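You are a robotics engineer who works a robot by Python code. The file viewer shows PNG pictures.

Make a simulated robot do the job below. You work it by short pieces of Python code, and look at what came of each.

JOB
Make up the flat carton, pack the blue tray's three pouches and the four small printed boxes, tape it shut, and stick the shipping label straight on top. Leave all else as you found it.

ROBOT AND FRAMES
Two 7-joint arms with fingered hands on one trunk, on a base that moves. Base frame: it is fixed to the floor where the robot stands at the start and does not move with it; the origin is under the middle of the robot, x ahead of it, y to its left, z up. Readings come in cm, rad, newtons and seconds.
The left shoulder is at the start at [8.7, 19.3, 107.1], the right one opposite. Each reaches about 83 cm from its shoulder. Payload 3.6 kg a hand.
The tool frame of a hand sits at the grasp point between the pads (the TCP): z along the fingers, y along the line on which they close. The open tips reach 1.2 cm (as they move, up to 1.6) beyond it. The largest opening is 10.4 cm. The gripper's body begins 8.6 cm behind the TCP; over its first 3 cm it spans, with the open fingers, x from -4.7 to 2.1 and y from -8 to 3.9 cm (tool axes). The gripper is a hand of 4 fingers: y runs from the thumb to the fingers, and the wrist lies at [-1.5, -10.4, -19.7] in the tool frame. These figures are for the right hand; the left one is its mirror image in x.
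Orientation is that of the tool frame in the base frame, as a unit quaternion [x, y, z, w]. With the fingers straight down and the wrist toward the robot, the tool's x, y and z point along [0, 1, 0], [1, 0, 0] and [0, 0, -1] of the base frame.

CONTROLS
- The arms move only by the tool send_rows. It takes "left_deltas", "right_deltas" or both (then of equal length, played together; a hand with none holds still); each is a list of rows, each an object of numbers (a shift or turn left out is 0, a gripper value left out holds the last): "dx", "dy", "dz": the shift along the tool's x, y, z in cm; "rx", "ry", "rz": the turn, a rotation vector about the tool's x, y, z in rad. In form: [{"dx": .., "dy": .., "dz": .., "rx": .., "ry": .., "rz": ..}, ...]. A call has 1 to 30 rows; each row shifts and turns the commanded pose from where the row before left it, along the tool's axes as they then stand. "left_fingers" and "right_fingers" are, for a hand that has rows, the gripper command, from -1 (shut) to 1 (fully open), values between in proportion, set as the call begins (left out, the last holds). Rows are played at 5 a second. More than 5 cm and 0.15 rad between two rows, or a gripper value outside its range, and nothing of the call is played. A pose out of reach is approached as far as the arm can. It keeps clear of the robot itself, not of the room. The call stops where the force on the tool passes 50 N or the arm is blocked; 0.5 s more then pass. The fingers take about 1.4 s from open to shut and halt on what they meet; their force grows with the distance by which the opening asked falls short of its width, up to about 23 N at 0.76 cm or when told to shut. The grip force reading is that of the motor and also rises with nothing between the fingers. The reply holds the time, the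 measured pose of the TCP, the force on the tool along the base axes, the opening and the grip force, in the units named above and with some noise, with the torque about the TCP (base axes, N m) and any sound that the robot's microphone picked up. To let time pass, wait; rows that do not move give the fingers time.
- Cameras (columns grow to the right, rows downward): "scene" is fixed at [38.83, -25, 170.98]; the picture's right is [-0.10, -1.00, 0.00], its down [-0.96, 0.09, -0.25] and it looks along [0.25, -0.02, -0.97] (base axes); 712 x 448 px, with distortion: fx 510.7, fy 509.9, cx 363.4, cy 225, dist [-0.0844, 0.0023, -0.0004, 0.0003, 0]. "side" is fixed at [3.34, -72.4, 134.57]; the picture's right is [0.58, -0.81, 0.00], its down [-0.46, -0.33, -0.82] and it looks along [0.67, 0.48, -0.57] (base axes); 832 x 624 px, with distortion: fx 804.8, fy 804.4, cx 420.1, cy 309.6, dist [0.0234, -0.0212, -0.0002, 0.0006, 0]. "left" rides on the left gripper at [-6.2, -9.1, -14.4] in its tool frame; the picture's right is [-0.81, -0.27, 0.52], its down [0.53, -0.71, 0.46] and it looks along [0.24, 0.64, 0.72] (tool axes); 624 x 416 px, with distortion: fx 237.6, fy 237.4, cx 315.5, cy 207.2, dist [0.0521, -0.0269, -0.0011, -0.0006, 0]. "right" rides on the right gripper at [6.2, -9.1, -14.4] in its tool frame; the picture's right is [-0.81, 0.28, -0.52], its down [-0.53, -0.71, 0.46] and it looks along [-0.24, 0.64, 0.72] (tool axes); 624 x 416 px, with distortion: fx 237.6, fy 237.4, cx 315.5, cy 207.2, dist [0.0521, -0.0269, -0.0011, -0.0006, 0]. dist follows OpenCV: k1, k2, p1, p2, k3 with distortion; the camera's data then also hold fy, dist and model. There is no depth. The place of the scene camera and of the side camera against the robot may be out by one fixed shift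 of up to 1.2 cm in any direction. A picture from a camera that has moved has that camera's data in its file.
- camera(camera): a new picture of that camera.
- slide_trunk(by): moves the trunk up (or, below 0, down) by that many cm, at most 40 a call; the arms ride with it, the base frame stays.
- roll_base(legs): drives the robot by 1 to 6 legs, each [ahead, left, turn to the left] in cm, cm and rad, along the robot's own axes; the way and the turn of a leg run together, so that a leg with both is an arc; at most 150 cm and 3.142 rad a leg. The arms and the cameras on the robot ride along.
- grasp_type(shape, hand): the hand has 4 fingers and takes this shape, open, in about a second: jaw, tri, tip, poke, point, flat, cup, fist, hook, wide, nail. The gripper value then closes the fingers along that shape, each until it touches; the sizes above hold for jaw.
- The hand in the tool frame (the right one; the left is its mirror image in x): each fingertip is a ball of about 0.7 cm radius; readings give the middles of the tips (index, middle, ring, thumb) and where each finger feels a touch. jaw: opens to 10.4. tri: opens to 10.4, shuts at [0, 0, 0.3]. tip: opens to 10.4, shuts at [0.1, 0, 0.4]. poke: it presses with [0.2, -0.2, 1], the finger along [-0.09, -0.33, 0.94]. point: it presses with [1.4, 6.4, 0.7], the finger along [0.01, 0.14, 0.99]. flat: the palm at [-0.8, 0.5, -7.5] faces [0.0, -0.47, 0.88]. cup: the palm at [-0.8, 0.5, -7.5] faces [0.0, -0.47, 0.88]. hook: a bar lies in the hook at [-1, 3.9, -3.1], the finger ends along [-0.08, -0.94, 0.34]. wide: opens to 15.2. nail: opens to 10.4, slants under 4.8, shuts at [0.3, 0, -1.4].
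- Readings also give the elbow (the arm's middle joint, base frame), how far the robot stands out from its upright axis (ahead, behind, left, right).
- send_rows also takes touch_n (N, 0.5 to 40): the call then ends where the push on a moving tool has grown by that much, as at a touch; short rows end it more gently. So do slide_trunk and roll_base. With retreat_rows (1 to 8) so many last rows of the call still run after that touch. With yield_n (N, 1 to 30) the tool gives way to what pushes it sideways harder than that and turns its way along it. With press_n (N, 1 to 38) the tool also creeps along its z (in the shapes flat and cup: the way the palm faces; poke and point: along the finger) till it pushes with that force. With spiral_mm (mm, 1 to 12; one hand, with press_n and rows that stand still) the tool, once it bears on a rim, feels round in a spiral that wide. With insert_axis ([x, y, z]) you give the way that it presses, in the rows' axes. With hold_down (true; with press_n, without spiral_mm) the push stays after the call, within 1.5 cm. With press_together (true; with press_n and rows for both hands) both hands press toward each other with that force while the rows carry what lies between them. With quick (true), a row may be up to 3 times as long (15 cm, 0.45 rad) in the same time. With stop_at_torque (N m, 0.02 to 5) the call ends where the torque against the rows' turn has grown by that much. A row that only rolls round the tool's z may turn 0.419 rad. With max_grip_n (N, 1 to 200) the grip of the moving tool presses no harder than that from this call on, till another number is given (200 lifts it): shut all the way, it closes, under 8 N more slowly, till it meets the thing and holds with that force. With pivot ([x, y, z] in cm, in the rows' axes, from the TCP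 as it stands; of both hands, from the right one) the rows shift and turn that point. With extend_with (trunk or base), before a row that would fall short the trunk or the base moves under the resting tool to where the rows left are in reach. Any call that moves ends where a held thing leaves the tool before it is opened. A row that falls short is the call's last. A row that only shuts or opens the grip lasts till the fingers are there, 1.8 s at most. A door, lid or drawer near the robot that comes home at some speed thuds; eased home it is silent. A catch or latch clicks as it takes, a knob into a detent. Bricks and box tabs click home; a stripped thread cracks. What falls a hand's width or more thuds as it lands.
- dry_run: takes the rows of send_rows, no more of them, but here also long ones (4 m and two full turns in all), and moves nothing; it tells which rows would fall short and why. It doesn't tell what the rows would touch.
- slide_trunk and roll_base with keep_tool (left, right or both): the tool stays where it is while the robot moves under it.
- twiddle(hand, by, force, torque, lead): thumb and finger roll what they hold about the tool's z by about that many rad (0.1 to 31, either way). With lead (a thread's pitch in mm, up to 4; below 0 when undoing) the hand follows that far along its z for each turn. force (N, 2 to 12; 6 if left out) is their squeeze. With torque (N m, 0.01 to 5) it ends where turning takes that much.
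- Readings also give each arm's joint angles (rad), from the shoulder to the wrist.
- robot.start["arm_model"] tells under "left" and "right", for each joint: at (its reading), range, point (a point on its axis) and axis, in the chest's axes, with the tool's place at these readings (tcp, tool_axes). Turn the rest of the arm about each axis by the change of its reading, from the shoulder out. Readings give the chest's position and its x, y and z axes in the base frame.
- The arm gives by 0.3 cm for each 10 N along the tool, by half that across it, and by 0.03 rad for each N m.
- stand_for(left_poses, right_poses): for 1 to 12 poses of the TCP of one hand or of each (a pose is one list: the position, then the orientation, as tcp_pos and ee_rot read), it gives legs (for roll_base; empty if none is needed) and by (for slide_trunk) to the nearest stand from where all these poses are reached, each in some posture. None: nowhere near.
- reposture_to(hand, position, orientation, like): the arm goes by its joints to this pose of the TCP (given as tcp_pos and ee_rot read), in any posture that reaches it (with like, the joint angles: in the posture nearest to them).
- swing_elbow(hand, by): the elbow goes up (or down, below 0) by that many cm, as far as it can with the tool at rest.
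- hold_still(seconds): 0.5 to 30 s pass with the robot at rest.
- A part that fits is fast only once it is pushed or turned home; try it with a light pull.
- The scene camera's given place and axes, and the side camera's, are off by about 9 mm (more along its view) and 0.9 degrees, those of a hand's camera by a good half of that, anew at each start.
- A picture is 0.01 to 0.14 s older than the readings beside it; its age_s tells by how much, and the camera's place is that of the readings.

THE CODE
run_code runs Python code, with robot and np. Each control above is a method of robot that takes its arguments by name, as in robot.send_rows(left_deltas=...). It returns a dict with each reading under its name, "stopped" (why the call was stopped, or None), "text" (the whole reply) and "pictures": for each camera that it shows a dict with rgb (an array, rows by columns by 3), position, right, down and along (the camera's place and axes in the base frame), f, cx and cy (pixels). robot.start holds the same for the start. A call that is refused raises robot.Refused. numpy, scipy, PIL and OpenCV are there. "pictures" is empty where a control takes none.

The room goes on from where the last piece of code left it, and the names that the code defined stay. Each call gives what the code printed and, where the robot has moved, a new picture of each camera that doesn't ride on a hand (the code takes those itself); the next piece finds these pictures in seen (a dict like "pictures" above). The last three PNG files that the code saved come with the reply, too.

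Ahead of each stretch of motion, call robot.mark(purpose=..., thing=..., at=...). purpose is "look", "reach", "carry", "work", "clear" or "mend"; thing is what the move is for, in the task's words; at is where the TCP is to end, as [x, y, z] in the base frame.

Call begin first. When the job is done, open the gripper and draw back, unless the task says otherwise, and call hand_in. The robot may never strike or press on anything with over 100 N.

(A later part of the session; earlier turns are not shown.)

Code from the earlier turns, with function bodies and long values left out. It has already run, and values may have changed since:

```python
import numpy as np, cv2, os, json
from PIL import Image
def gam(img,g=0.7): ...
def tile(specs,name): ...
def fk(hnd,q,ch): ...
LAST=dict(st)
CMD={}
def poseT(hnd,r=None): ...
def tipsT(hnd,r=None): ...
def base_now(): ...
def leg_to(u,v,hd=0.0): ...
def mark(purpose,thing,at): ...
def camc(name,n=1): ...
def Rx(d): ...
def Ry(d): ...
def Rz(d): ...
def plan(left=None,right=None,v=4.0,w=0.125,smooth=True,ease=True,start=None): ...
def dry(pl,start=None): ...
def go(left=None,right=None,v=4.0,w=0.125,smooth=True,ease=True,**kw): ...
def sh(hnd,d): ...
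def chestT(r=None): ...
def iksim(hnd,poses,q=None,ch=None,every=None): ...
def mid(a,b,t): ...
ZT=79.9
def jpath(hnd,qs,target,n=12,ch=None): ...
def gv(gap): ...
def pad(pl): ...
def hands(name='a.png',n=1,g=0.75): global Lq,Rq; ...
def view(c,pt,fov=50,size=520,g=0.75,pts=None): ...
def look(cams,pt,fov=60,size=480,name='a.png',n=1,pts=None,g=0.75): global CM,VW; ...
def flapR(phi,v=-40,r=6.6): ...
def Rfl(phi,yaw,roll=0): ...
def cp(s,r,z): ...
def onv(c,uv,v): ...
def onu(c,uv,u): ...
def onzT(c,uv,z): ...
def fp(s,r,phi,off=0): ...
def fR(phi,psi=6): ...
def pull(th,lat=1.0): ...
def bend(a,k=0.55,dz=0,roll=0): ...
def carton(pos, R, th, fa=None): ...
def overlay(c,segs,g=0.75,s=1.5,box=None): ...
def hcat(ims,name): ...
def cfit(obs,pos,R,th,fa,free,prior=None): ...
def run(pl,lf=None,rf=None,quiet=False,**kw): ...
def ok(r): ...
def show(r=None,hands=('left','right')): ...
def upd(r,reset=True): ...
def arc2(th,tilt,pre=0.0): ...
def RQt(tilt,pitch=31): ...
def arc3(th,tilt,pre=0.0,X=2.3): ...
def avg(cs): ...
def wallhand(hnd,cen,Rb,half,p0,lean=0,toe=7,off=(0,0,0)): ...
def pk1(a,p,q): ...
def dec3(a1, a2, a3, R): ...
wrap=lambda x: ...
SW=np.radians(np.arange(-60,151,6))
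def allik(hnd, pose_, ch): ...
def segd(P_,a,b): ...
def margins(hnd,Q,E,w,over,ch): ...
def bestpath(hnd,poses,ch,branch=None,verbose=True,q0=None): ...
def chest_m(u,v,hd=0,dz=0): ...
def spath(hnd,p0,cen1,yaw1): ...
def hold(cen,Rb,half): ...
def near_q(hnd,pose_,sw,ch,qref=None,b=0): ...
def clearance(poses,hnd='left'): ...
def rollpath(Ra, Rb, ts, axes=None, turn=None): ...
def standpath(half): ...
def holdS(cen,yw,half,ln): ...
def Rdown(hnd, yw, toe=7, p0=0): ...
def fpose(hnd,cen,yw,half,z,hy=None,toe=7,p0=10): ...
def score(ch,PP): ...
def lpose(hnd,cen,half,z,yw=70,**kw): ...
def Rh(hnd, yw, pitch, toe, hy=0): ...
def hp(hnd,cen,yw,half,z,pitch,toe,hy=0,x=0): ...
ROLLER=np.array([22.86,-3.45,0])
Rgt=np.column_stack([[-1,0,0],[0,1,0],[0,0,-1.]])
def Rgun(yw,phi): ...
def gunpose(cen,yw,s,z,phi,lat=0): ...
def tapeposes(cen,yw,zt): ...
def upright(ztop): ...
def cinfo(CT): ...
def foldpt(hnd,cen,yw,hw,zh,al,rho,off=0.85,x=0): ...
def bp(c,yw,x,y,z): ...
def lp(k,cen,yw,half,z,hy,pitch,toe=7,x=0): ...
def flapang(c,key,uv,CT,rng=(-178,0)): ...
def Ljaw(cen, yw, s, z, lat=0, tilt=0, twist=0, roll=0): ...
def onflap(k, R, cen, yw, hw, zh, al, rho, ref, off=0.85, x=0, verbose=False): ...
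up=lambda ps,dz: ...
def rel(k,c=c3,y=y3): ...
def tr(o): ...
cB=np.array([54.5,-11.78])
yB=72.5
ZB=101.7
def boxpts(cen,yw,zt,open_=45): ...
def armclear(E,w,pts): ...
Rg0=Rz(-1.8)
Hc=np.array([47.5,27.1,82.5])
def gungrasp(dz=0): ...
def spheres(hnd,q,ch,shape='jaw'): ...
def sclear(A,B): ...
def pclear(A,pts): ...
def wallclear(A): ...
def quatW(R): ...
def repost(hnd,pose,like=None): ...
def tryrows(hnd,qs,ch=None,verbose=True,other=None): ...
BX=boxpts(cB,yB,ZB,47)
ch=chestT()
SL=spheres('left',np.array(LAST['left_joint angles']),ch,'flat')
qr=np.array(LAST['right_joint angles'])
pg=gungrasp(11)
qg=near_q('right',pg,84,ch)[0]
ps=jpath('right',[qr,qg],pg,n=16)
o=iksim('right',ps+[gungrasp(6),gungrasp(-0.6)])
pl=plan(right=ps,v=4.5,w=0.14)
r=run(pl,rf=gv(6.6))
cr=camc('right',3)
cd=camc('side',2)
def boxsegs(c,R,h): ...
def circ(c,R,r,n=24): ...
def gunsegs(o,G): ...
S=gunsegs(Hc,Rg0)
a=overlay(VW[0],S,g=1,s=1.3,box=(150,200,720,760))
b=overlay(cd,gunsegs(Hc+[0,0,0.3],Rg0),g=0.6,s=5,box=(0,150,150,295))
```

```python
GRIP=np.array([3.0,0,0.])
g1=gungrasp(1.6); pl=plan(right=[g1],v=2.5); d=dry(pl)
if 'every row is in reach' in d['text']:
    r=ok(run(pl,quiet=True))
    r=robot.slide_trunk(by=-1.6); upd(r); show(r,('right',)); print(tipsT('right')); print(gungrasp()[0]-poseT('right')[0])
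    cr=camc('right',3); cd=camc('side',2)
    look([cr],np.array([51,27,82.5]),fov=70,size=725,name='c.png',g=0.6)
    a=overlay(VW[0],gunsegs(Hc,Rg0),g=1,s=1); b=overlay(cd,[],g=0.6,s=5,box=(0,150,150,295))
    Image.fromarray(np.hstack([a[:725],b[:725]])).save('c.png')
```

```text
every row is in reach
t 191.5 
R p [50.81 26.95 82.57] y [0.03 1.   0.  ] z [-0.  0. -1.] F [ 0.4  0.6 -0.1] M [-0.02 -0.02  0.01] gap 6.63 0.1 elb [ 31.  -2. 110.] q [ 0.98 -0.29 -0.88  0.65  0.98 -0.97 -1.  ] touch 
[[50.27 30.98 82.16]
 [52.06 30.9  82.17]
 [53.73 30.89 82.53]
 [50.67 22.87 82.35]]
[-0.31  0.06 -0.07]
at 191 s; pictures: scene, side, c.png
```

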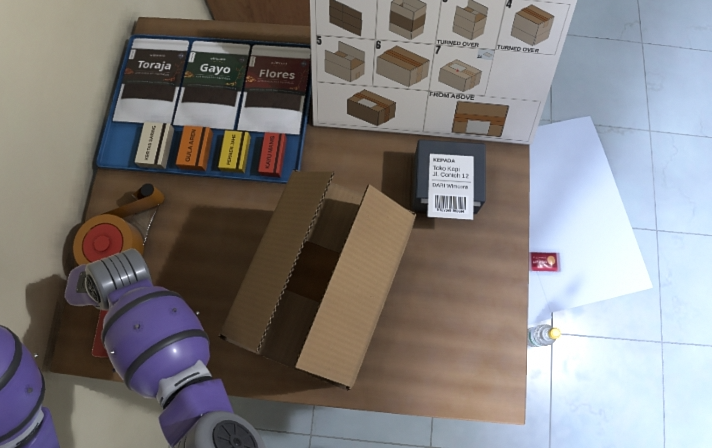

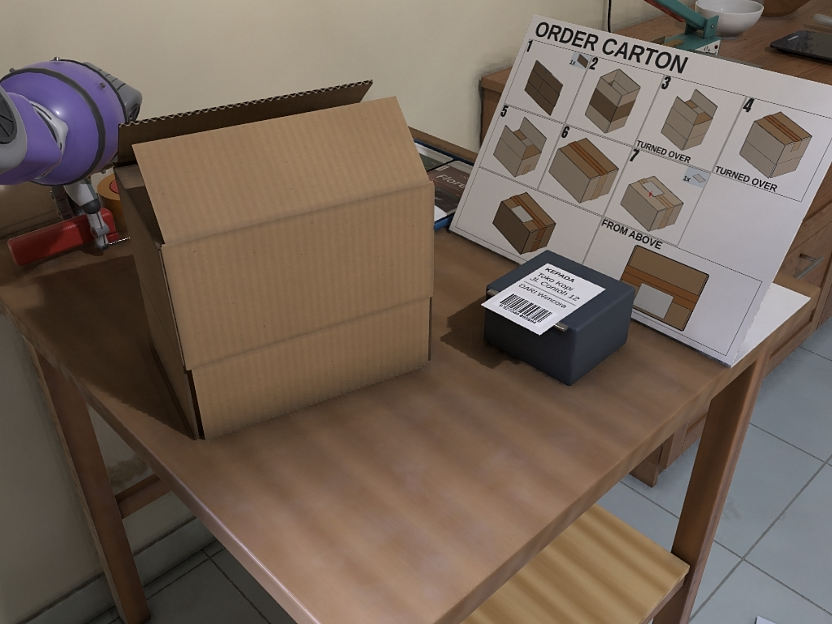

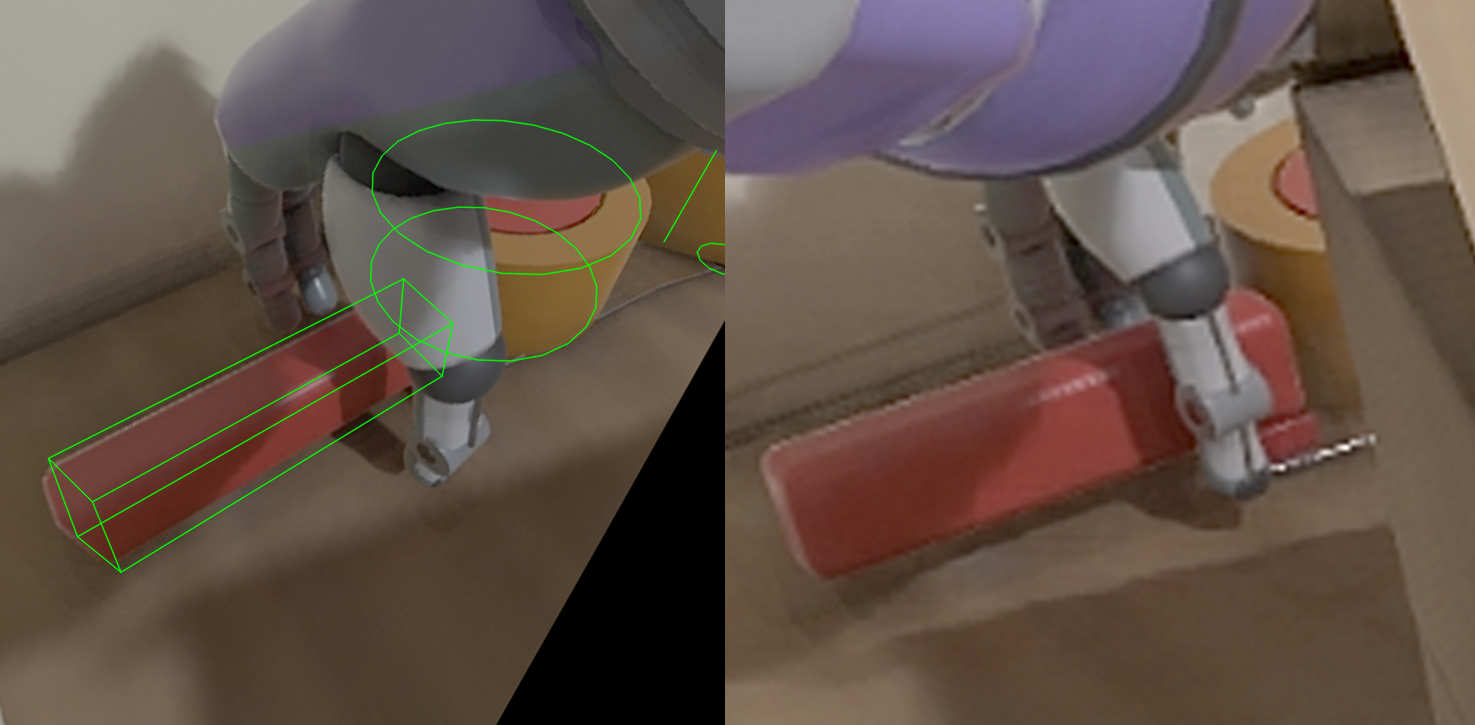

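```python
p=(np.array([50.15,27.0,82.55]),Rg0@Rgt)
pl={'right':plan(right=[p],v=0.4)['right']+[p]*7}
r=run(pl,rf=-1); print(np.array(LAST['right_fingertips']))
cr=camc('right',3); cd=camc('side',2); cs=camc('scene',2)
look([cr],np.array([51,27,82.5]),fov=70,size=725,name='c.png',g=0.6)
a=overlay(VW[0],gunsegs(Hc,Rg0),g=1,s=1); b=overlay(cd,[],g=0.6,s=5,box=(0,150,150,295))
Image.fromarray(np.hstack([a[:725],b[:725]])).save('c.png'); CR0=cr; GR0=poseT('right')
```

```text
t 194.0 
R p [49.93 26.97 82.4 ] y [ 0.03  1.   -0.  ] z [ 0.01 -0.   -1.  ] F [0.  0.2 0.1] M [ 0.02 -0.01  0.07] gap 1.45 23.2 elb [ 31.  -3. 109.] q [ 0.97 -0.26 -0.96  0.72  0.99 -0.96 -0.93] touch [[0.57, 0.93, 0.39], [-1.11, 0.94, 0.38], [-2.82, 0.9, -0.04], [0.02, -1.28, 0.3]]
[[ 0.7   1.27  0.5 ]
 [-1.15  1.34  0.4 ]
 [-2.81  1.4  -0.08]
 [-0.05 -1.76  0.35]]
at 194 s; pictures: scene, side, c.png
```

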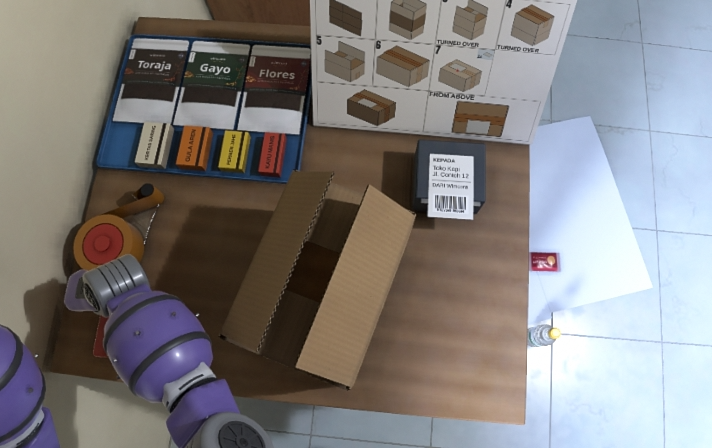

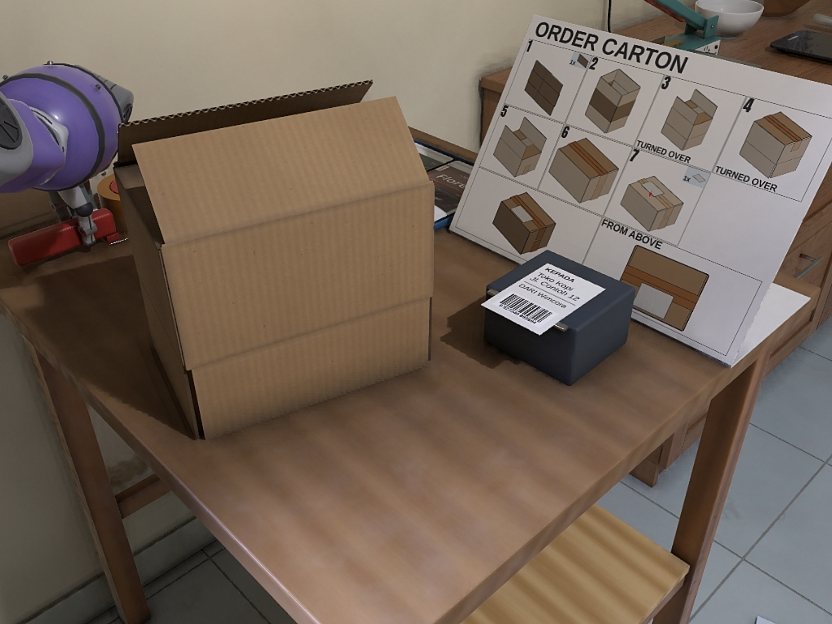

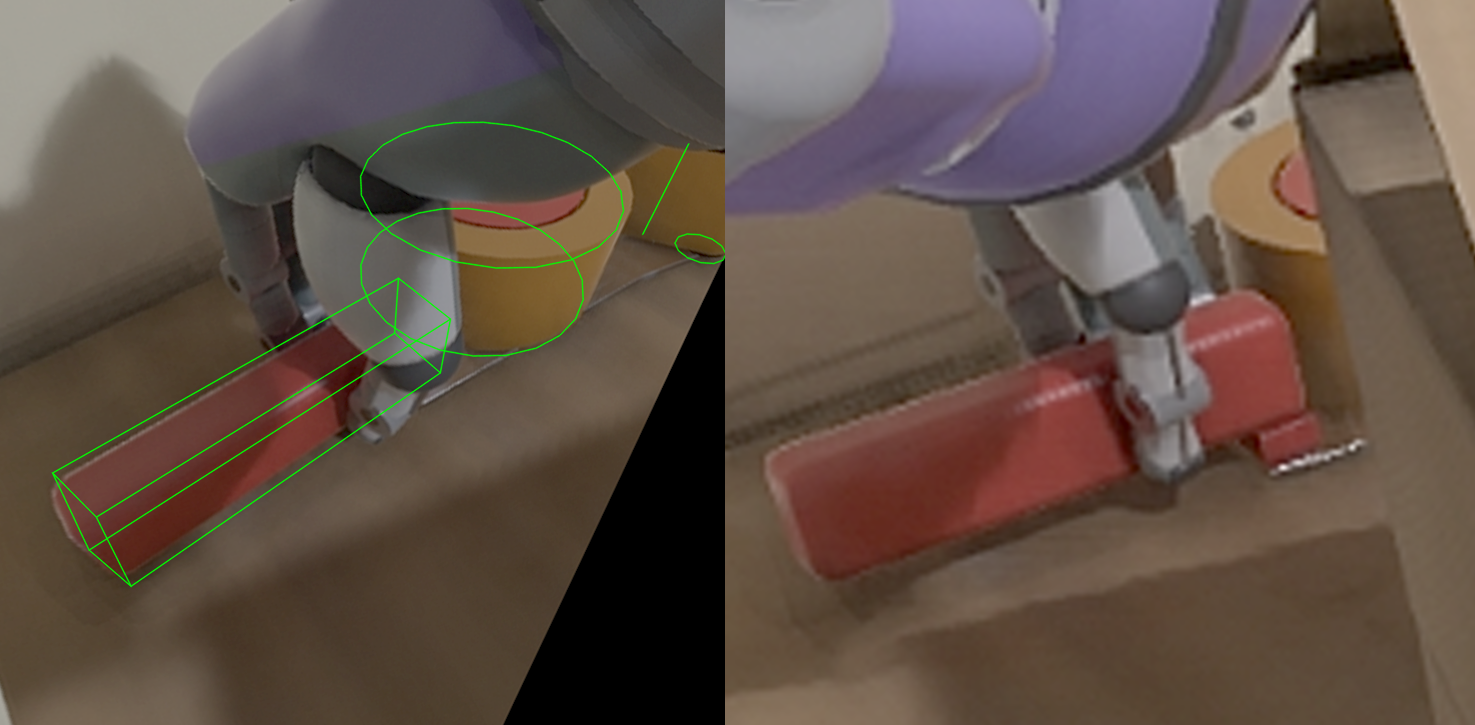

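```python
mark('carry','tape gun',np.array([66,-15,118.]))
p=sh('right',[0,0,3.0]); pl={'right':plan(right=[p],v=0.8)['right']+[p]*3}
r=run(pl); print({k:v for k,v in r.items() if 'mean' in k})
cr=camc('right',3); cd=camc('side',2)
Image.fromarray(np.vstack([np.hstack([gam(CR0['rgb'],0.6),gam(cr['rgb'],0.6)]),np.pad(overlay(cd,[],g=0.6,s=4,box=(0,140,150,295)),((0,0),(0,648),(0,0)))])).save('c.png')
```

```text
t 195.7 
R p [49.83 26.98 85.37] y [ 0.03  1.   -0.01] z [ 0.   -0.01 -1.  ] F [ 0.   0.3 -3.1] M [-0.13  0.15 -0.02] gap 1.27 22.8 elb [ 33.  -5. 111.] q [ 1.05 -0.17 -1.15  0.87  1.12 -0.96 -0.77] touch [[0.59, 0.95, 0.38], [-0.95, 0.88, 0.32], [-2.74, 0.89, -0.01], [0.04, -1.3, 0.31]]
{'left_mean force': [-0.15, 0.06, -0.49], 'right_mean force': [0.05, 0.26, -3.1]}
at 196 s; pictures: scene, side, c.png
```

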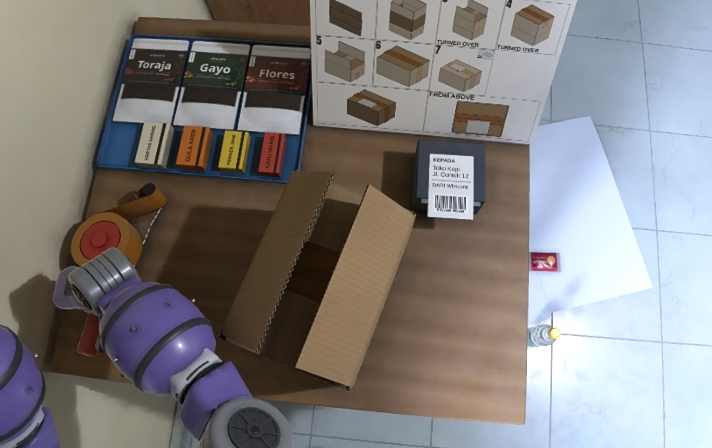

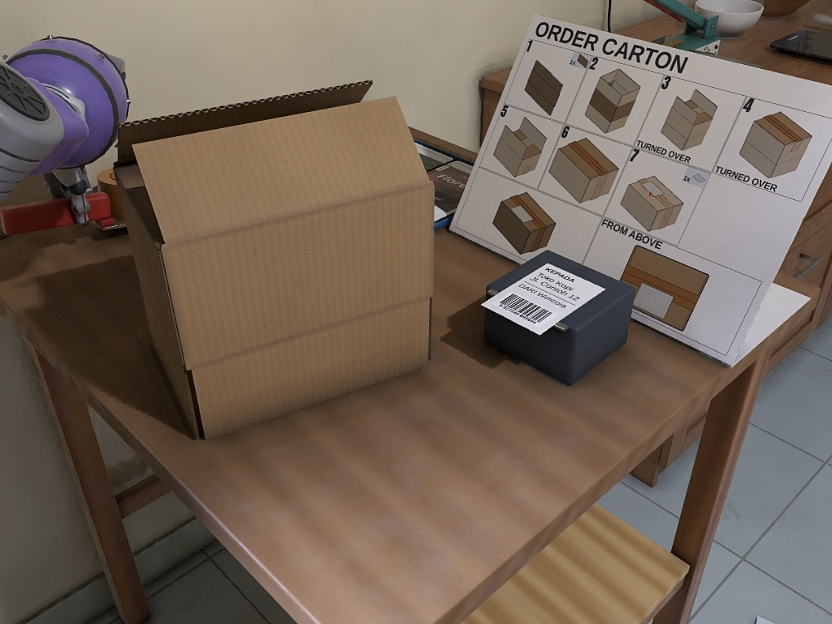

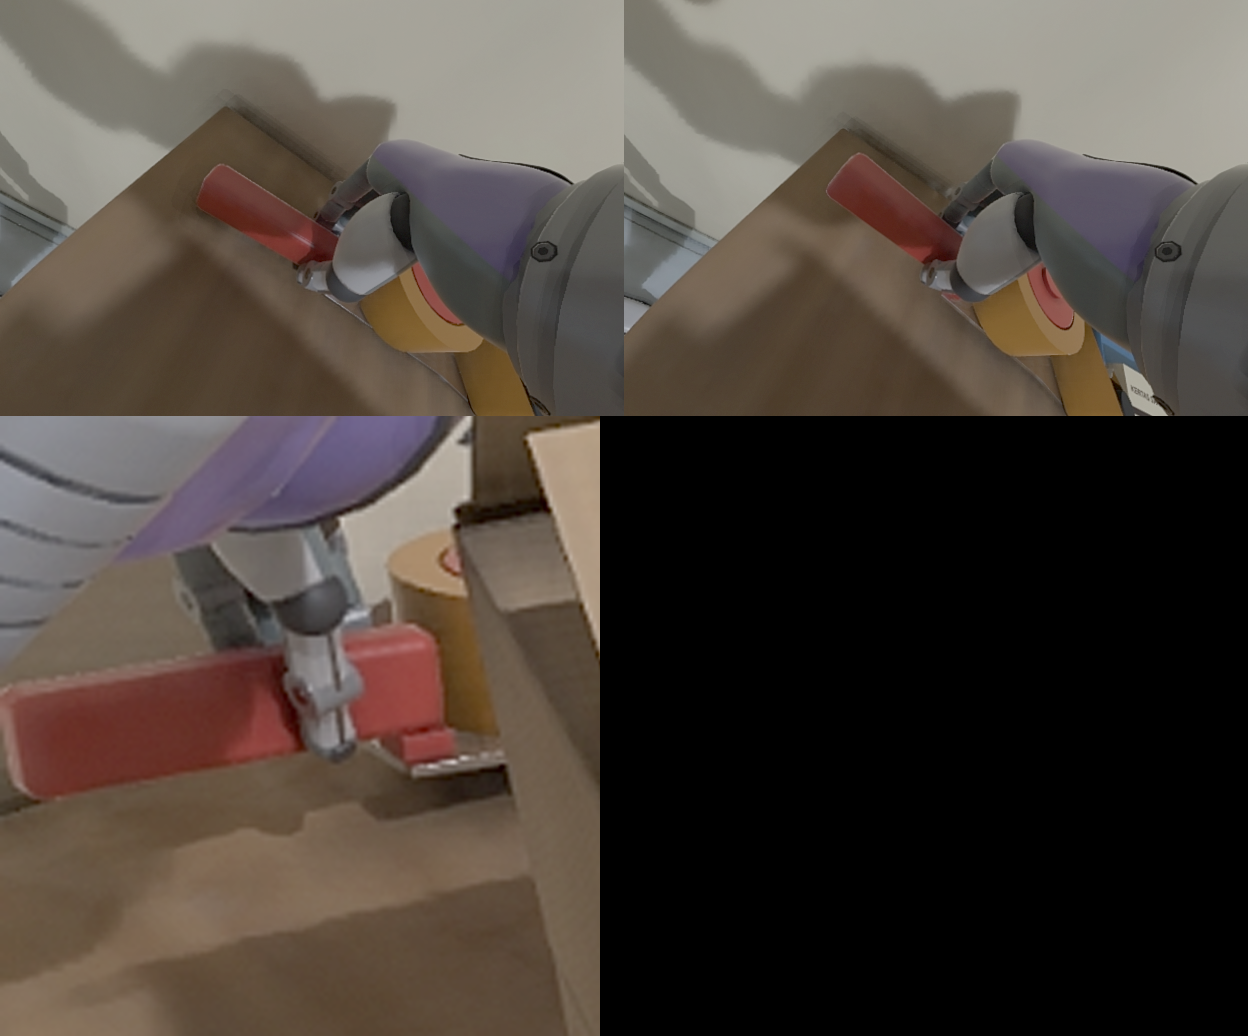

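```python
from scipy.optimize import minimize
# gun in tool: handle centre and axes (with the present slip gam about the pinch axis)
def gun_in_tool(gam_):
    Gt=Ry(gam_)@Rgt.T   # columns g_x,g_y,g_z in tool axes
    if Gt[2,0]<0: Gt=Ry(-gam_)@Rgt.T
    piv=np.array([0,-0.17,0.35]); o=piv-Gt@np.array([2.45,0,-0.45]); return o,Gt
o_t,G_t=gun_in_tool(8); print(o_t,G_t)
def gun_world(pose,git=None):
    o,G=git or (o_t,G_t); return pose[0]+pose[1]@o,pose[1]@G
def tool_from_gun(o,G,git=None):
    ot,Gt=git or (o_t,G_t); R=G@Gt.T; return o-R@ot,R
def lowpt(G):  # lowest point of the plate's rim round the roller, in gun axes
    d=G.T@[0,0,-1.]; h=d[:2]/max(np.linalg.norm(d[:2]),1e-6); return np.array([22.86+1.25*h[0],-3.45+1.25*h[1],-2.6])
o,G=gun_world(poseT('right')); print('tip z now',(o+G@lowpt(G))[2],(o+G@lowpt(G))[:2])
GS=np.array([[-5,0,0,1.9],[-1,0,0,1.9],[4,0,0,2],[12.4,2.65,0,5.9],[22.9,-3.45,1.5,1.6],[22.9,-3.45,-1.5,1.6],[19,-2,0,3]])
def gspheres(o,G): return np.c_[o+GS[:,:3]@G.T,GS[:,3]]
def tippose(u,v,yw,pit,rol,lift=0):
    G=Rz(yw)@Ry(pit)@Rx(rol); c=np.array([22.86,-3.45,-2.6]); o=np.array([u,v,0])-G@c; o[2]=0; o[2]=ZT+lift-(G@lowpt(G))[2]
    return tool_from_gun(o,G),o,G
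ch=chestT(); SL=spheres('left',np.array(LAST['left_joint angles']),ch,'flat')
BXf=np.vstack([BX]+[[bp(cB,yB,x,s,z) for x in(9.15,-9.15) for s in np.linspace(-12.6,12.6,5) for z in(82,88,95)]])
iS=[i for i in range(len(SW)) if round(np.degrees(SW[i])) in(48,72)]
def evalp(x,ch=ch,SL=SL,verbose=False):
    ps,o,G=tippose(*x); Q,E,w_,ov=allik('right',ps,ch); M=margins('right',Q,E,w_,ov,ch)[:,0]; Gs=gspheres(o,G); out=[]
    for i in iS:
        S_=np.vstack([spheres('right',Q[i,0],ch),Gs]); out.append([M[i]*12,pclear(S_,BXf),sclear(S_,SL),wallclear(S_)])
    out=np.array(out)
    if verbose: print(np.round(x,0),'tilt %.0f'%np.degrees(np.arccos(G[2,2])),'tcp',ps[0].round(0),'wr',w_.round(0),out.round(1).tolist())
    return out.min()
for x in([50,20,-50,63,0],[50,16,-75,63,0],[46,16,-75,63,0],[50,14,-90,63,0],[48,22,-40,55,30],[45,22,-30,50,40],[55,20,-30,35,0],[56,16,-45,35,0],[52,14,-60,45,0],[63,20,-20,20,0]): evalp(x,verbose=True)
```

```text
[ 2.36 -0.17 -0.44] [[-0.99  0.   -0.14]
 [ 0.    1.    0.  ]
 [ 0.14  0.   -0.99]]
tip z now 80.01452565290325 [70.89 22.79]
[ 50  20 -50  63   0] tilt 63 tcp [ 48.  28. 100.] wr [ 51.   8. 110.] [[5.7, -2.9, 3.2, 5.2], [7.0, -2.8, 3.2, 5.2]]
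[ 50  16 -75  63   0] tilt 63 tcp [ 52.  24. 100.] wr [ 46.   5. 110.] [[7.4, -2.3, 3.8, 8.9], [9.1, -2.9, 3.8, 8.9]]
[ 46  16 -75  63   0] tilt 63 tcp [ 48.  24. 100.] wr [ 42.   5. 110.] [[7.9, 0.1, 2.2, 9.0], [9.6, -1.3, 2.2, 9.0]]
[ 50  14 -90  63   0] tilt 63 tcp [ 54.  21. 100.] wr [ 43.   4. 110.] [[7.9, -1.0, 4.1, 11.4], [9.6, -2.1, 4.1, 11.4]]
[ 48  22 -40  55  30] tilt 60 tcp [ 43.  29. 100.] wr [ 37.   9. 108.] [[7.1, 5.1, -2.0, 4.6], [8.4, 2.3, -2.0, 4.6]]
[ 45  22 -30  50  40] tilt 61 tcp [37. 28. 99.] wr [ 32.   7. 106.] [[6.8, 9.4, -0.3, 6.1], [9.0, 5.6, -0.3, 6.1]]
[ 55  20 -30  35   0] tilt 35 tcp [44. 31. 94.] wr [ 47.  17. 111.] [[3.4, 3.2, -2.4, 0.5], [4.6, 0.9, -2.4, 0.5]]
[ 56  16 -45  35   0] tilt 35 tcp [48. 29. 94.] wr [ 48.  15. 111.] [[4.0, 2.4, -0.5, 2.5], [5.2, 0.3, -0.5, 2.5]]
[ 52  14 -60  45   0] tilt 45 tcp [49. 27. 97.] wr [ 46.  10. 112.] [[5.7, 0.1, -0.5, 4.7], [7.1, -1.3, -0.5, 4.7]]
[ 63  20 -20  20   0] tilt 20 tcp [47. 30. 90.] wr [ 49.  18. 109.] [[2.6, 3.7, 1.8, 0.8], [3.6, 1.7, 1.8, 0.8]]
at 196 s; pictures: none, as the robot has not moved
```

```python
shift=np.array([-8.5,-1.5,0]); ch2=(ch[0]+shift,ch[1]); SL2=SL+np.r_[shift,0]
x0=np.array([70.9-8.5-0.3,22.8-1.5+0.9,-1.8,8,0])
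evalp(x0,ch2,SL2,True)
best=None; rng=np.random.default_rng(0); out=[]
for u in(42,46,50):
  for v in(16,20):
    for yw,pit,rol in((-40,58,32),(-60,62,15),(-30,52,42),(-50,60,25)):
        xe=np.array([u,v,yw,pit,rol]); sc=[evalp(x0+(xe-x0)*np.array([t,t,t,t,t**1.3]),ch2,SL2) for t in(0.3,0.55,0.8,1)]
        out.append((round(min(sc),1),np.round(sc,1).tolist(),xe.tolist()))
for o_ in sorted(out,reverse=True)[:8]: print(o_)
```

```text
[62. 22. -2.  8.  0.] tilt 8 tcp [42. 26. 85.] wr [ 43.  16. 105.] [[1.6, 6.3, 4.3, 3.1], [2.3, 5.9, 4.7, 3.1]]
(np.float64(2.5), [3.4, 2.5, 3.4, 3.1], [46, 16, -30, 52, 42])
(np.float64(2.1), [2.7, 2.8, 2.1, 3.5], [50, 20, -30, 52, 42])
(np.float64(2.1), [2.2, 2.7, 2.1, 3.8], [46, 16, -50, 60, 25])
(np.float64(1.9), [2.8, 2.9, 1.9, 4.0], [46, 16, -40, 58, 32])
(np.float64(1.8), [2.7, 2.7, 1.9, 1.8], [46, 20, -30, 52, 42])
(np.float64(1.8), [1.8, 2.4, 1.8, 1.9], [46, 20, -40, 58, 32])
(np.float64(1.8), [1.8, 2.3, 2.0, 2.0], [50, 20, -40, 58, 32])
(np.float64(1.7), [3.1, 1.7, 2.0, 2.4], [42, 16, -40, 58, 32])
at 196 s; pictures: none, as the robot has not moved
```

```python
def gunat(roller,G): 
    o=np.array(roller,float)-G@ROLLER; return tool_from_gun(o,G)
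def standup(x0,xe):
    ps=[tippose(*(x0+(xe-x0)*np.array([t,t,t,t,t**1.3])))[0] for t in np.linspace(0,1,9)[1:]]
    Ge=tippose(*xe)[2]; Gf=Rgun(yB,-4)
    ps2=[gunat([xe[0]+1.5,xe[1]-0.5,88],mid(Ge,Gf,0.25)),gunat([53,14,99],mid(Ge,Gf,0.55)),gunat([58,9,109],mid(Ge,Gf,0.85)),gunat([62,3,112],Gf)]
    return ps,ps2
def simpath(ps,ch,SL,q0,start,every=3):
    pl=plan(right=ps,v=3.0,w=0.11,start={'right':start}); o=iksim('right',pl['right'],q0,ch); worst=np.full(3,99.)
    for i,(x,pp) in enumerate(zip(o,pl['right'])):
        S_=np.vstack([spheres('right',x[0],ch),gspheres(*gun_world(pp))]); c=np.array([pclear(S_,BXf),sclear(S_,SL),wallclear(S_)]); worst=np.minimum(worst,c)
        if i%every==0 or i==len(o)-1: print(i,x[0].round(2),'err %.1f'%x[1],'tcp',pp[0].round(0),'wr',x[3].round(0),'elb',x[2].round(0),c.round(1))
    print('worst',worst.round(1)); return pl
xe=np.array([47,17,-28,52,46.]); ps,ps2=standup(x0,xe)
st=(CMD['right'][0]+shift,CMD['right'][1])
_=simpath(ps+ps2,ch2,SL2,np.array(LAST['right_joint angles']),st)
```

```text
0 [ 1.07 -0.18 -1.14  0.84  1.18 -0.96 -0.75] err 0.0 tcp [42. 26. 86.] wr [ 43.  15. 106.] elb [ 24.  -6. 111.] [5.7 5.  3.6]
3 [ 1.03 -0.06 -1.08  1.07  1.29 -0.94 -0.52] err 0.0 tcp [40. 27. 91.] wr [ 43.  12. 108.] elb [ 24. -10. 110.] [4.4 5.  4. ]
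6 [ 0.9   0.07 -0.97  1.31  1.31 -0.83 -0.31] err 0.0 tcp [40. 26. 95.] wr [ 41.   8. 108.] elb [ 22. -14. 107.] [3.4 4.4 6. ]
9 [ 0.74  0.16 -0.88  1.53  1.25 -0.67 -0.1 ] err 0.0 tcp [39. 24. 98.] wr [ 38.   4. 106.] elb [ 18. -17. 104.] [3.8 4.7 8.9]
12 [ 0.52  0.2  -0.76  1.71  1.05 -0.5   0.14] err 0.0 tcp [ 39.  22. 100.] wr [ 33.   1. 105.] elb [ 12. -19. 101.] [ 7.   3.7 12. ]
15 [ 0.52  0.04 -0.59  1.76  0.8  -0.65  0.47] err 0.0 tcp [ 43.  22. 107.] wr [ 35.   2. 110.] elb [ 13. -14. 101.] [ 6.1  3.2 11.6]
18 [ 0.63 -0.06 -0.45  1.78  0.69 -0.81  0.69] err 0.0 tcp [ 48.  21. 114.] wr [ 38.   1. 116.] elb [ 16. -11. 102.] [ 6.4  3.7 13.3]
21 [ 0.79 -0.07 -0.35  1.74  0.66 -0.92  0.89] err 0.0 tcp [ 53.  17. 120.] wr [ 41.  -2. 123.] elb [ 20. -11. 105.] [ 6.   6.3 16.4]
24 [ 0.96 -0.05 -0.25  1.65  0.66 -1.01  1.04] err 0.0 tcp [ 58.  13. 126.] wr [ 44.  -5. 128.] elb [ 24. -12. 109.] [ 6.6  8.2 20.1]
27 [ 1.12 -0.02 -0.14  1.5   0.68 -1.06  1.11] err 0.0 tcp [ 63.   7. 131.] wr [ 48.  -9. 133.] elb [ 27. -13. 113.] [ 7.6 12.3 25.1]
30 [ 1.22  0.04 -0.06  1.34  0.73 -1.06  1.11] err 0.0 tcp [ 67.   2. 132.] wr [ 51. -14. 134.] elb [ 29. -15. 116.] [ 9.1 17.1 30.3]
worst [3.4 2.9 3.4]
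at 196 s; pictures: none, as the robot has not moved
```

```python
mark('carry','tape gun',ps2[-1][0])
b0=base_now()[0]
r=robot.roll_base(legs=[leg_to(b0[0]-8.5,b0[1]-1.5,0.0)]); upd(r); show(r,('right',)); print(base_now())
o,G=gun_world(poseT('right')); tp=o+G@[22.86,-3.45,-2.6]; x0=np.array([tp[0],tp[1],-1.8,8,0]); print(x0)
ps,ps2=standup(x0,xe); pl=plan(right=ps,v=2.5,w=0.10); d=dry(plan(right=ps+ps2,v=3,w=0.11))
if 'every row is in reach' in d['text'] and not r['stopped']:
    r=run(pl); cr=camc('right',2); cd=camc('side',2); cs=camc('scene',2)
    S=gunsegs(*gun_world(poseT('right')))
    Image.fromarray(np.hstack([overlay(cr,S,g=0.6,s=1.3)[:540],overlay(cd,S,g=0.7,s=2,box=(0,30,280,300))[:540]])).save('c.png')
```

```text
t 197.5 
R p [41.53 25.45 85.42] y [ 0.03  1.   -0.01] z [ 0.   -0.01 -1.  ] F [ 1.2 -1.2 -3.4] M [-0.13  0.13 -0.01] gap 1.27 22.2 elb [ 24.  -7. 110.] q [ 1.05 -0.17 -1.15  0.87  1.12 -0.96 -0.77] touch [[0.63, 0.95, 0.38], [-0.9, 0.89, 0.39], [-2.88, 0.94, 0.0], [0.12, -1.29, 0.28]]
(array([-1.35,  4.84]), np.float64(0.0025889741755010243))
[61.35 21.17 -1.8   8.    0.  ]
every row is in reach
t 200.9 
R p [39.18 21.88 99.79] y [0.83 0.34 0.45] z [-0.07  0.85 -0.52] F [-0.7 -0.1 -1.7] M [-0.02  0.08 -0.01] gap 1.28 23.0 elb [ 14. -21. 102.] q [ 0.58  0.27 -0.87  1.71  1.04 -0.39  0.26] touch [[0.72, 0.87, 0.44], [-0.99, 0.67, 0.42], [-2.74, 0.59, -0.05], [0.09, -1.45, 0.32]]
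at 201 s; pictures: scene, side, c.png
```

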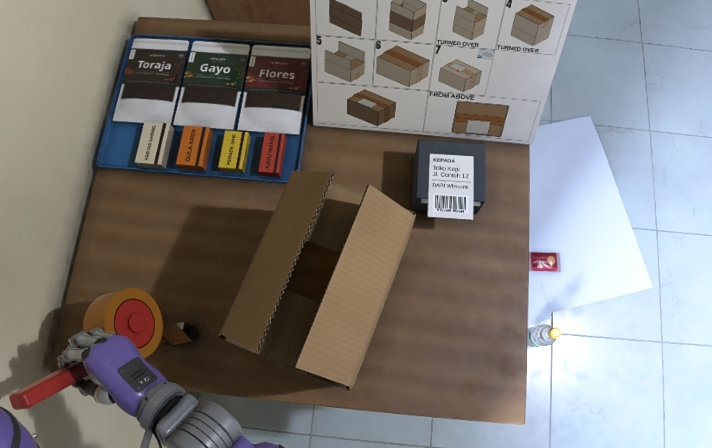

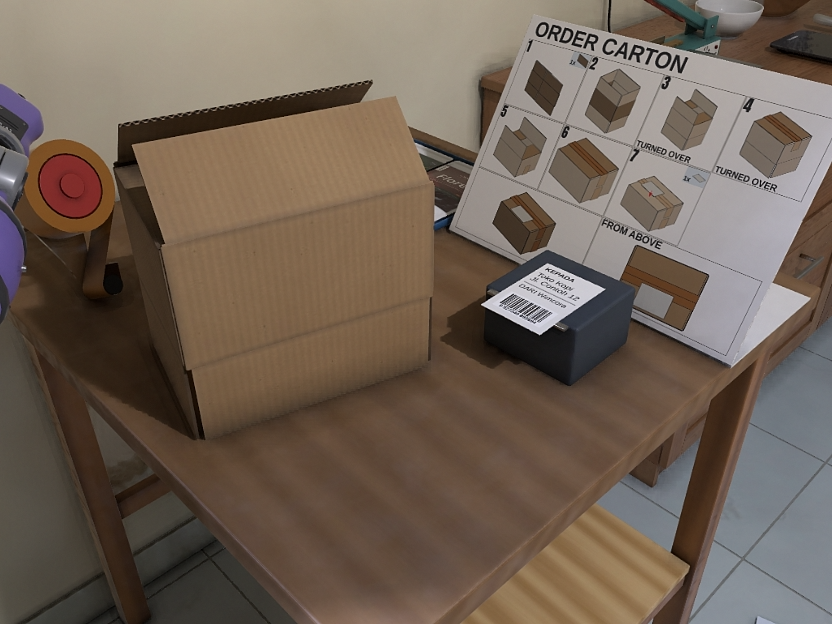

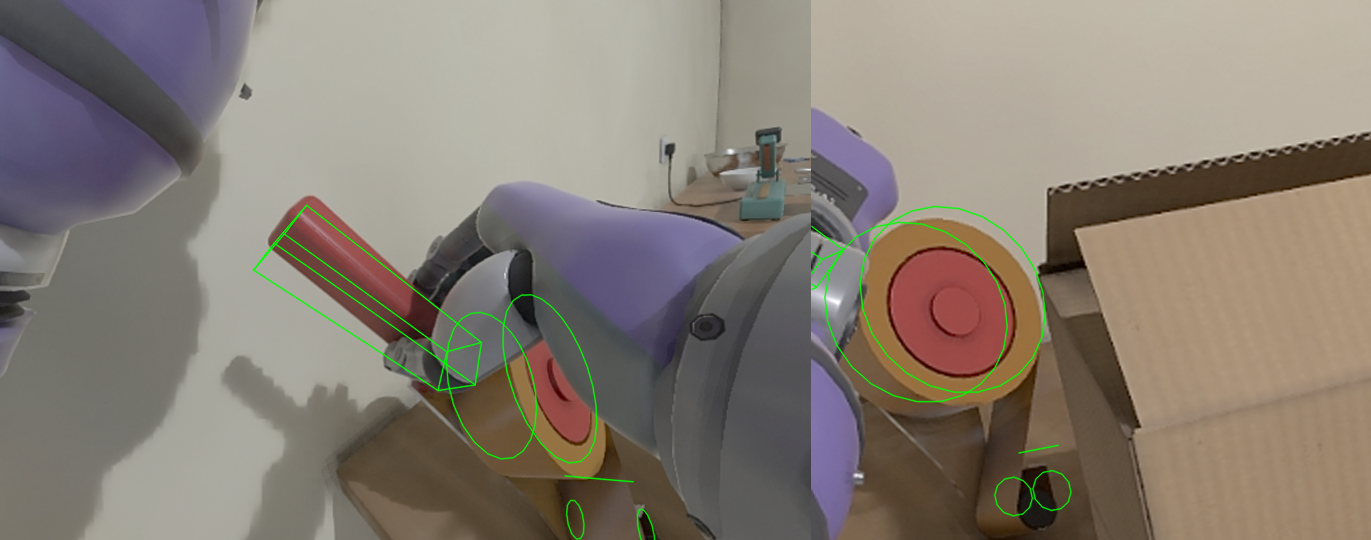

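```python
r=go(right=ps2,v=3.0,w=0.11); print(np.array(LAST['right_fingertips']))
cr=camc('right',3); cd=camc('side',3); cs=camc('scene',3); cl=camc('left',3)
o,G=gun_world(poseT('right')); S=gunsegs(o,G)
look([cs,cd,cr],o+G@[11,0,0],fov=[36,24,90],size=640,name='c.png',g=0.6)
Image.fromarray(np.hstack([overlay(v,S,g=1,s=1) for v in VW])).save('c.png')
```

```text
t 204.8 
R p [ 66.82   1.23 132.04] y [ 0.95 -0.31 -0.08] z [ 0.3   0.95 -0.14] F [-0.4 -0.7 -3.7] M [-0.02  0.03 -0.01] gap 1.25 22.9 elb [ 28. -22. 117.] q [ 1.27  0.27 -0.38  1.35  0.91 -0.88  1.33] touch [[0.71, 0.79, 0.43], [-1.11, 0.74, 0.28], [-2.66, 0.71, -0.03], [-0.21, -1.37, 0.35]]
[[ 0.7   1.23  0.39]
 [-1.15  1.2   0.49]
 [-2.7   1.2   0.05]
 [-0.11 -1.9   0.28]]
at 205 s; pictures: scene, side, c.png
```

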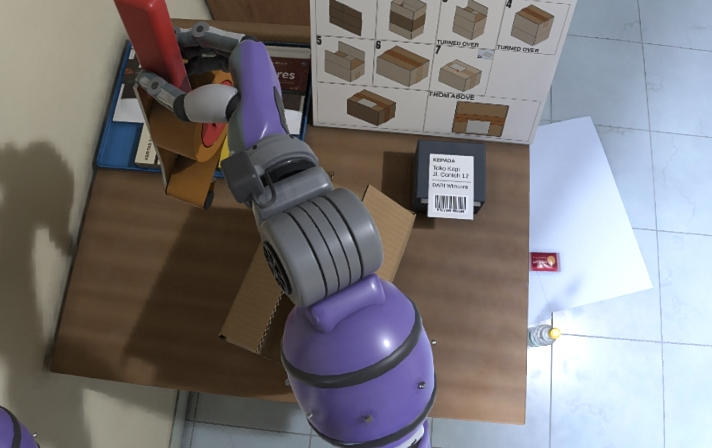

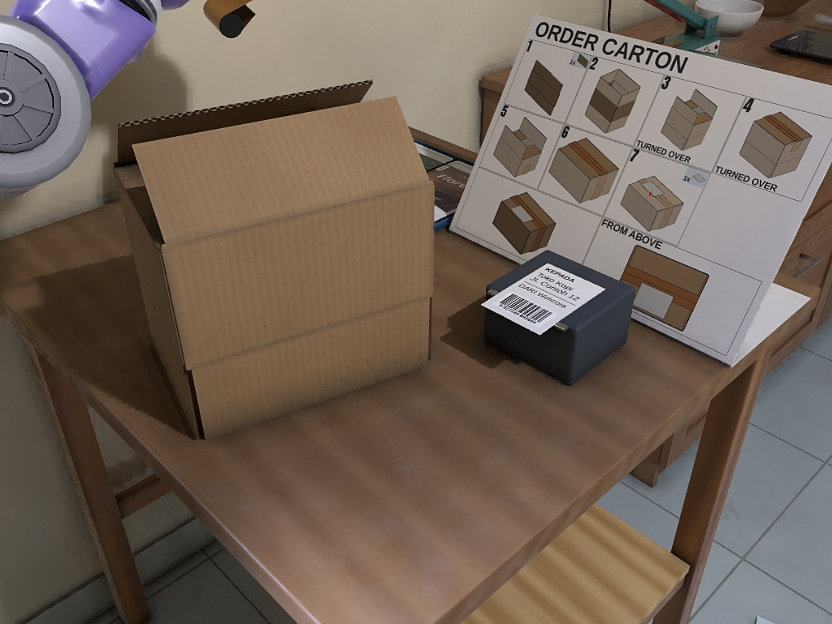

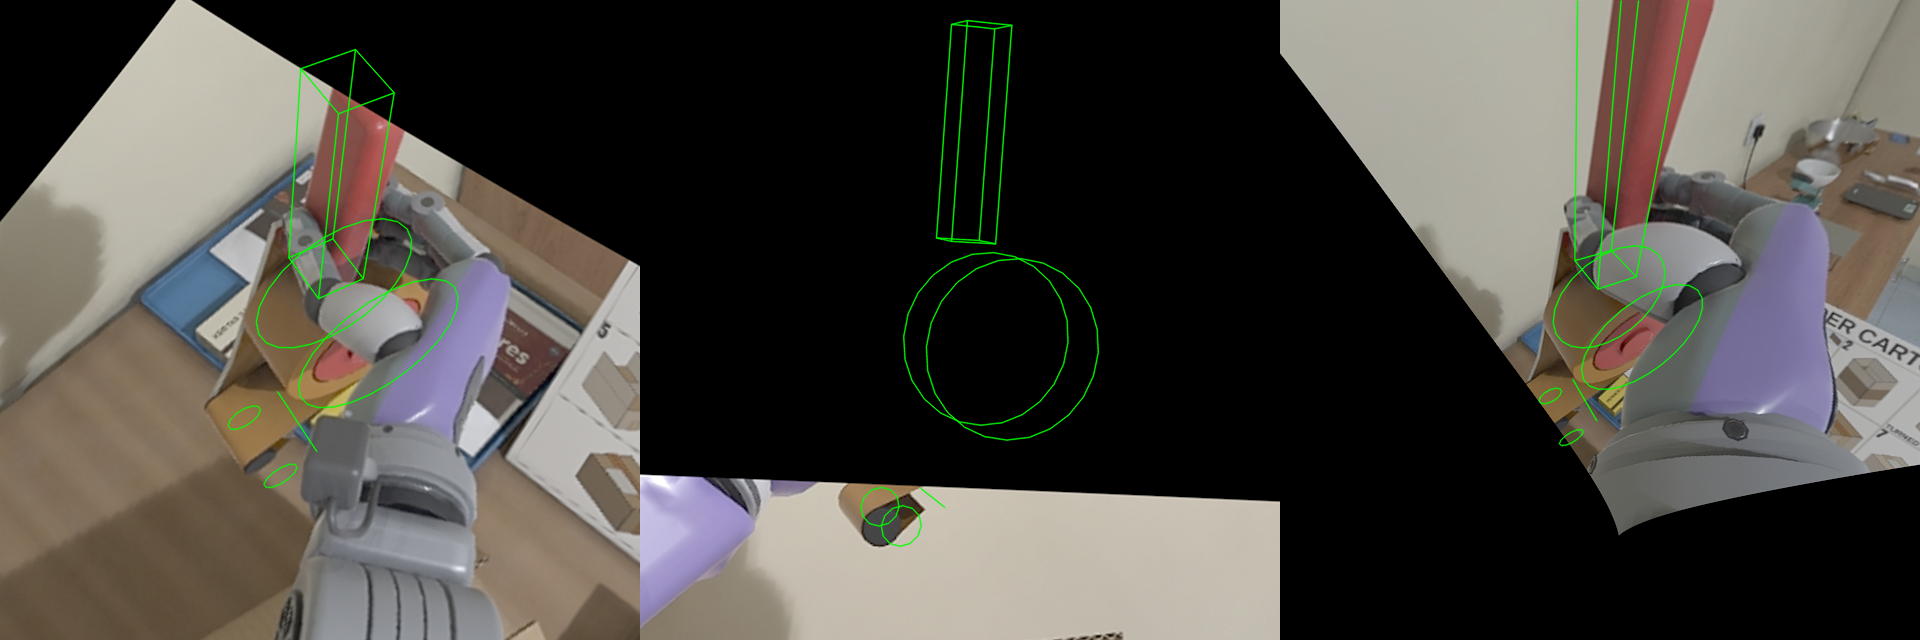

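```python
o_t,G_t=gun_in_tool(11)
def gunpose(cen,yw,s,z,phi,lat=0): return gunat(bp(cen,yw,lat,s,z),Rgun(yw,phi))
def tapeposes(cen,yw,zt):
    return [gunpose(cen,yw,*a) for a in((-15,zt-5,-18),(-12.5,zt+0.8,-10),(-3,zt+1.2,0),(6,zt+1.2,10),(13.4,zt+0.8,40),(13.9,zt-6,62),(13.9,zt-6,35))]
res=[]
for u in(-8,-4,0):
  for v in(-20,-14,-8):
    for hd in(-8,0,8):
        ch_=chest_m(u,v,hd,1.7); Q,mm,c,E=bestpath('right',tapeposes(cB,yB,ZB),ch_,branch=0,verbose=False)
        Q2,m2,c,E2=bestpath('left',[Ljaw(cB,yB,8.5,ZB+1,0,15),Ljaw(cB,yB,2,ZB+1,11,15)],ch_,branch=0,verbose=False)
        res.append((round(min(mm.min(),m2.min()),2),u,v,hd,mm.round(2).tolist(),Q[:,5].round(1).tolist(),Q[:,6].round(1).tolist(),m2.round(2).tolist()))
for x in sorted(res,reverse=True)[:9]: print(x)
```

```text
(np.float64(0.04), 0, -20, 8, [0.59, 0.69, 0.81, 0.47, 0.04, 0.04, 0.2], [-0.7, -0.8, -0.9, -1.0, -1.2, -1.2, -1.3], [0.9, 1.3, 1.8, 2.0, 2.1, 2.3, 2.4], [0.8, 0.58])
(np.float64(-0.19), 0, -14, 8, [0.7, 0.87, 1.03, 0.31, -0.19, 0.08, 0.09], [-0.8, -0.7, -0.8, -0.9, -1.1, -1.2, -1.2], [0.8, 1.3, 1.8, 2.2, 2.2, 2.4, 2.5], [0.74, 0.59])
(np.float64(-0.38), 0, -8, 8, [0.65, 0.7, 0.7, 0.24, -0.38, 0.11, -0.08], [-0.9, -1.0, -1.1, -1.1, -0.4, 0.5, -0.2], [0.7, 1.0, 1.2, 1.3, 0.9, 0.4, 0.7], [0.73, 0.63])
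(np.float64(-0.89), 0, -14, 0, [-0.89, 0.6, 0.83, 0.52, -0.05, 0.1, 0.21], [-0.7, -0.8, -0.8, -0.9, -1.1, -1.2, -1.2], [0.5, 1.1, 1.6, 2.1, 2.2, 2.5, 2.5], [0.75, 0.6])
(np.float64(-1.03), 0, -20, 0, [-1.03, 0.48, 0.62, 0.68, 0.04, 0.04, 0.2], [-0.6, -0.8, -0.8, -1.0, -1.1, -1.2, -1.2], [0.5, 1.2, 1.6, 2.0, 2.1, 2.4, 2.4], [0.82, 0.61])
(np.float64(-1.35), 0, -8, 0, [-1.35, 0.56, 0.6, 0.44, -0.25, 0.14, 0.04], [-0.8, -1.0, -1.0, -1.0, -0.4, 0.5, -0.2], [0.4, 0.9, 1.2, 1.3, 0.8, 0.4, 0.7], [0.74, 0.64])
(np.float64(-2.22), -4, -14, 8, [-2.22, 0.71, 0.93, 0.6, -0.02, 0.39, 0.24], [-0.7, -0.8, -0.7, -0.8, -1.0, -1.1, -1.1], [0.5, 1.0, 1.6, 2.1, 2.2, 2.5, 2.6], [0.66, 0.33])
(np.float64(-2.29), -4, -20, 8, [-2.29, 0.55, 0.72, 0.75, 0.24, 0.36, 0.48], [-0.7, -0.8, -0.8, -0.9, -1.1, -1.1, -1.1], [0.5, 1.0, 1.6, 2.0, 2.1, 2.4, 2.5], [0.7, -0.45])
(np.float64(-2.73), -4, -8, 8, [-2.73, 0.65, 0.62, 0.54, -0.2, 0.29, 0.09], [-0.9, -1.0, -1.1, -1.1, -0.4, 0.4, -0.3], [0.4, 0.8, 1.1, 1.2, 0.8, 0.5, 0.6], [0.59, 0.42])
at 205 s; pictures: none, as the robot has not moved
```

```python
for b in((3,-17,5),(-7,-14,5)):
    ch_=chest_m(*b,1.7); Q,mm,c,E=bestpath('right',tapeposes(cB,yB,ZB),ch_,branch=0,verbose=False)
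    Q2,m2,c,E2=bestpath('left',[Ljaw(cB,yB,8.5,ZB+1,0,8),Ljaw(cB,yB,5,ZB+1,10.5,8)],ch_,branch=0,verbose=False); print(b,mm.round(2),m2.round(2))
mark('carry','tape gun',gunpose(cB,yB,-15,ZB-5,-15)[0])
r=robot.roll_base(legs=[leg_to(3,-17,np.radians(5))]); upd(r); show(r); print(base_now())
r=robot.grasp_type(shape='jaw',hand='left'); upd(r,reset=False)
```

```text
(3, -17, 5) [ 0.67  0.78  0.93  0.25 -0.17 -0.2  -0.02] [0.89 0.69]
(-7, -14, 5) [-6.17  0.05  0.52  0.53  0.19  0.15  0.26] [ 0.72 -0.84]
t 207.7 
L p [ 42.2   -9.1  142.87] y [0.82 0.22 0.54] z [-0.19 -0.78  0.6 ] F [-0.5 -0.1  0.3] M [ 0.01  0.   -0.01] gap 9.62 0.0 elb [ 19.   1. 103.] q [ 0.64 -0.07 -0.02  2.09  1.89 -0.62  0.37] touch 
R p [ 71.22 -14.74 132.15] y [ 0.97 -0.22 -0.08] z [ 0.2   0.97 -0.14] F [ 0.2  0.1 -3.7] M [-0.01 -0.02  0.  ] gap 1.27 22.8 elb [ 35. -41. 117.] q [ 1.28  0.27 -0.38  1.34  0.93 -0.88  1.31] touch [[0.41, 0.91, 0.33], [-1.02, 0.72, 0.33], [-2.68, 0.47, -0.11], [-0.07, -1.31, 0.31]]
(array([  2.85, -17.65]), np.float64(0.09358897417550102))
at 209 s; pictures: scene, side
```

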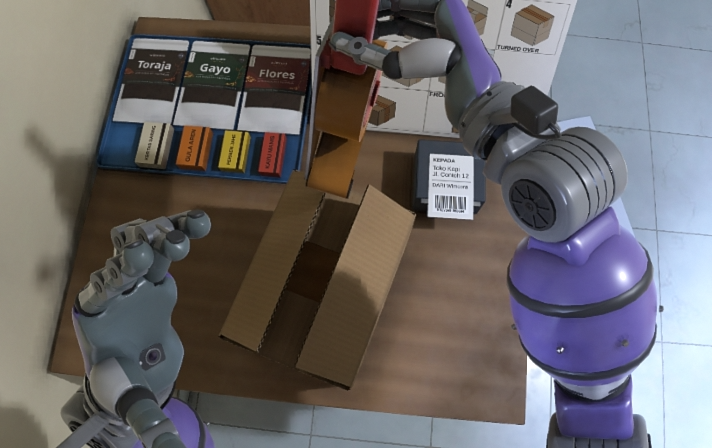

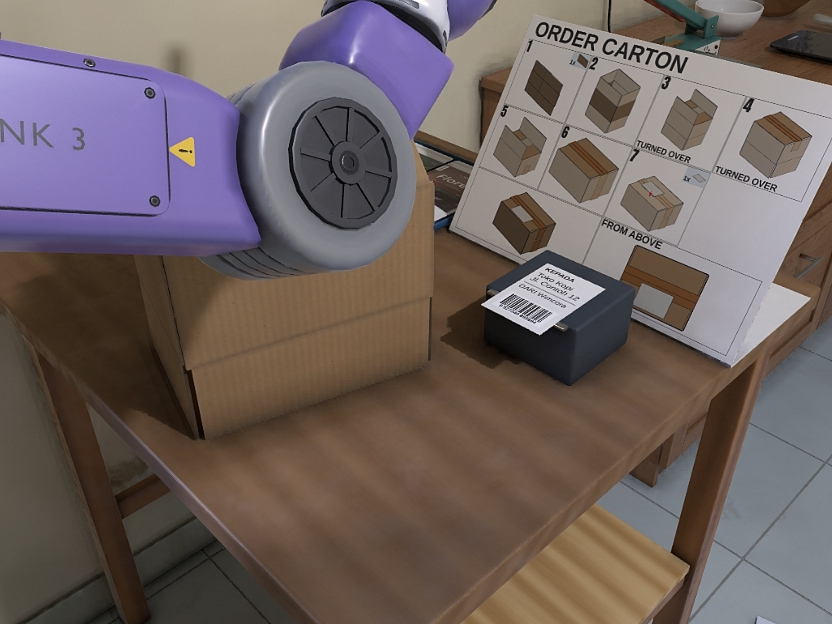

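```python
cr=camc('right',3); cs=camc('scene',3); cl=camc('left',2)
def redmask(im):
    f=im.astype(float); r_,g_,b_=f[...,0],f[...,1],f[...,2]
    return ((r_>1.75*g_)&(b_>0.68*g_)&(r_>30)).astype(np.uint8)
Image.fromarray(np.vstack([np.hstack([gam(CR0['rgb'],0.6),gam(cr['rgb'],0.6)]),np.hstack([np.dstack([redmask(CR0['rgb'])*255]*3),np.dstack([redmask(cr['rgb'])*255]*3)])])).save('a.png')
tile([(gam(cr['rgb'],0.55),180,120,560,416,3,20,None)],'b.png')
tile([(gam(cs['rgb'],0.6),280,0,440,220,4.4,20,None)],'c.png')
```

```text
at 209 s; pictures: a.png, b.png, c.png
```

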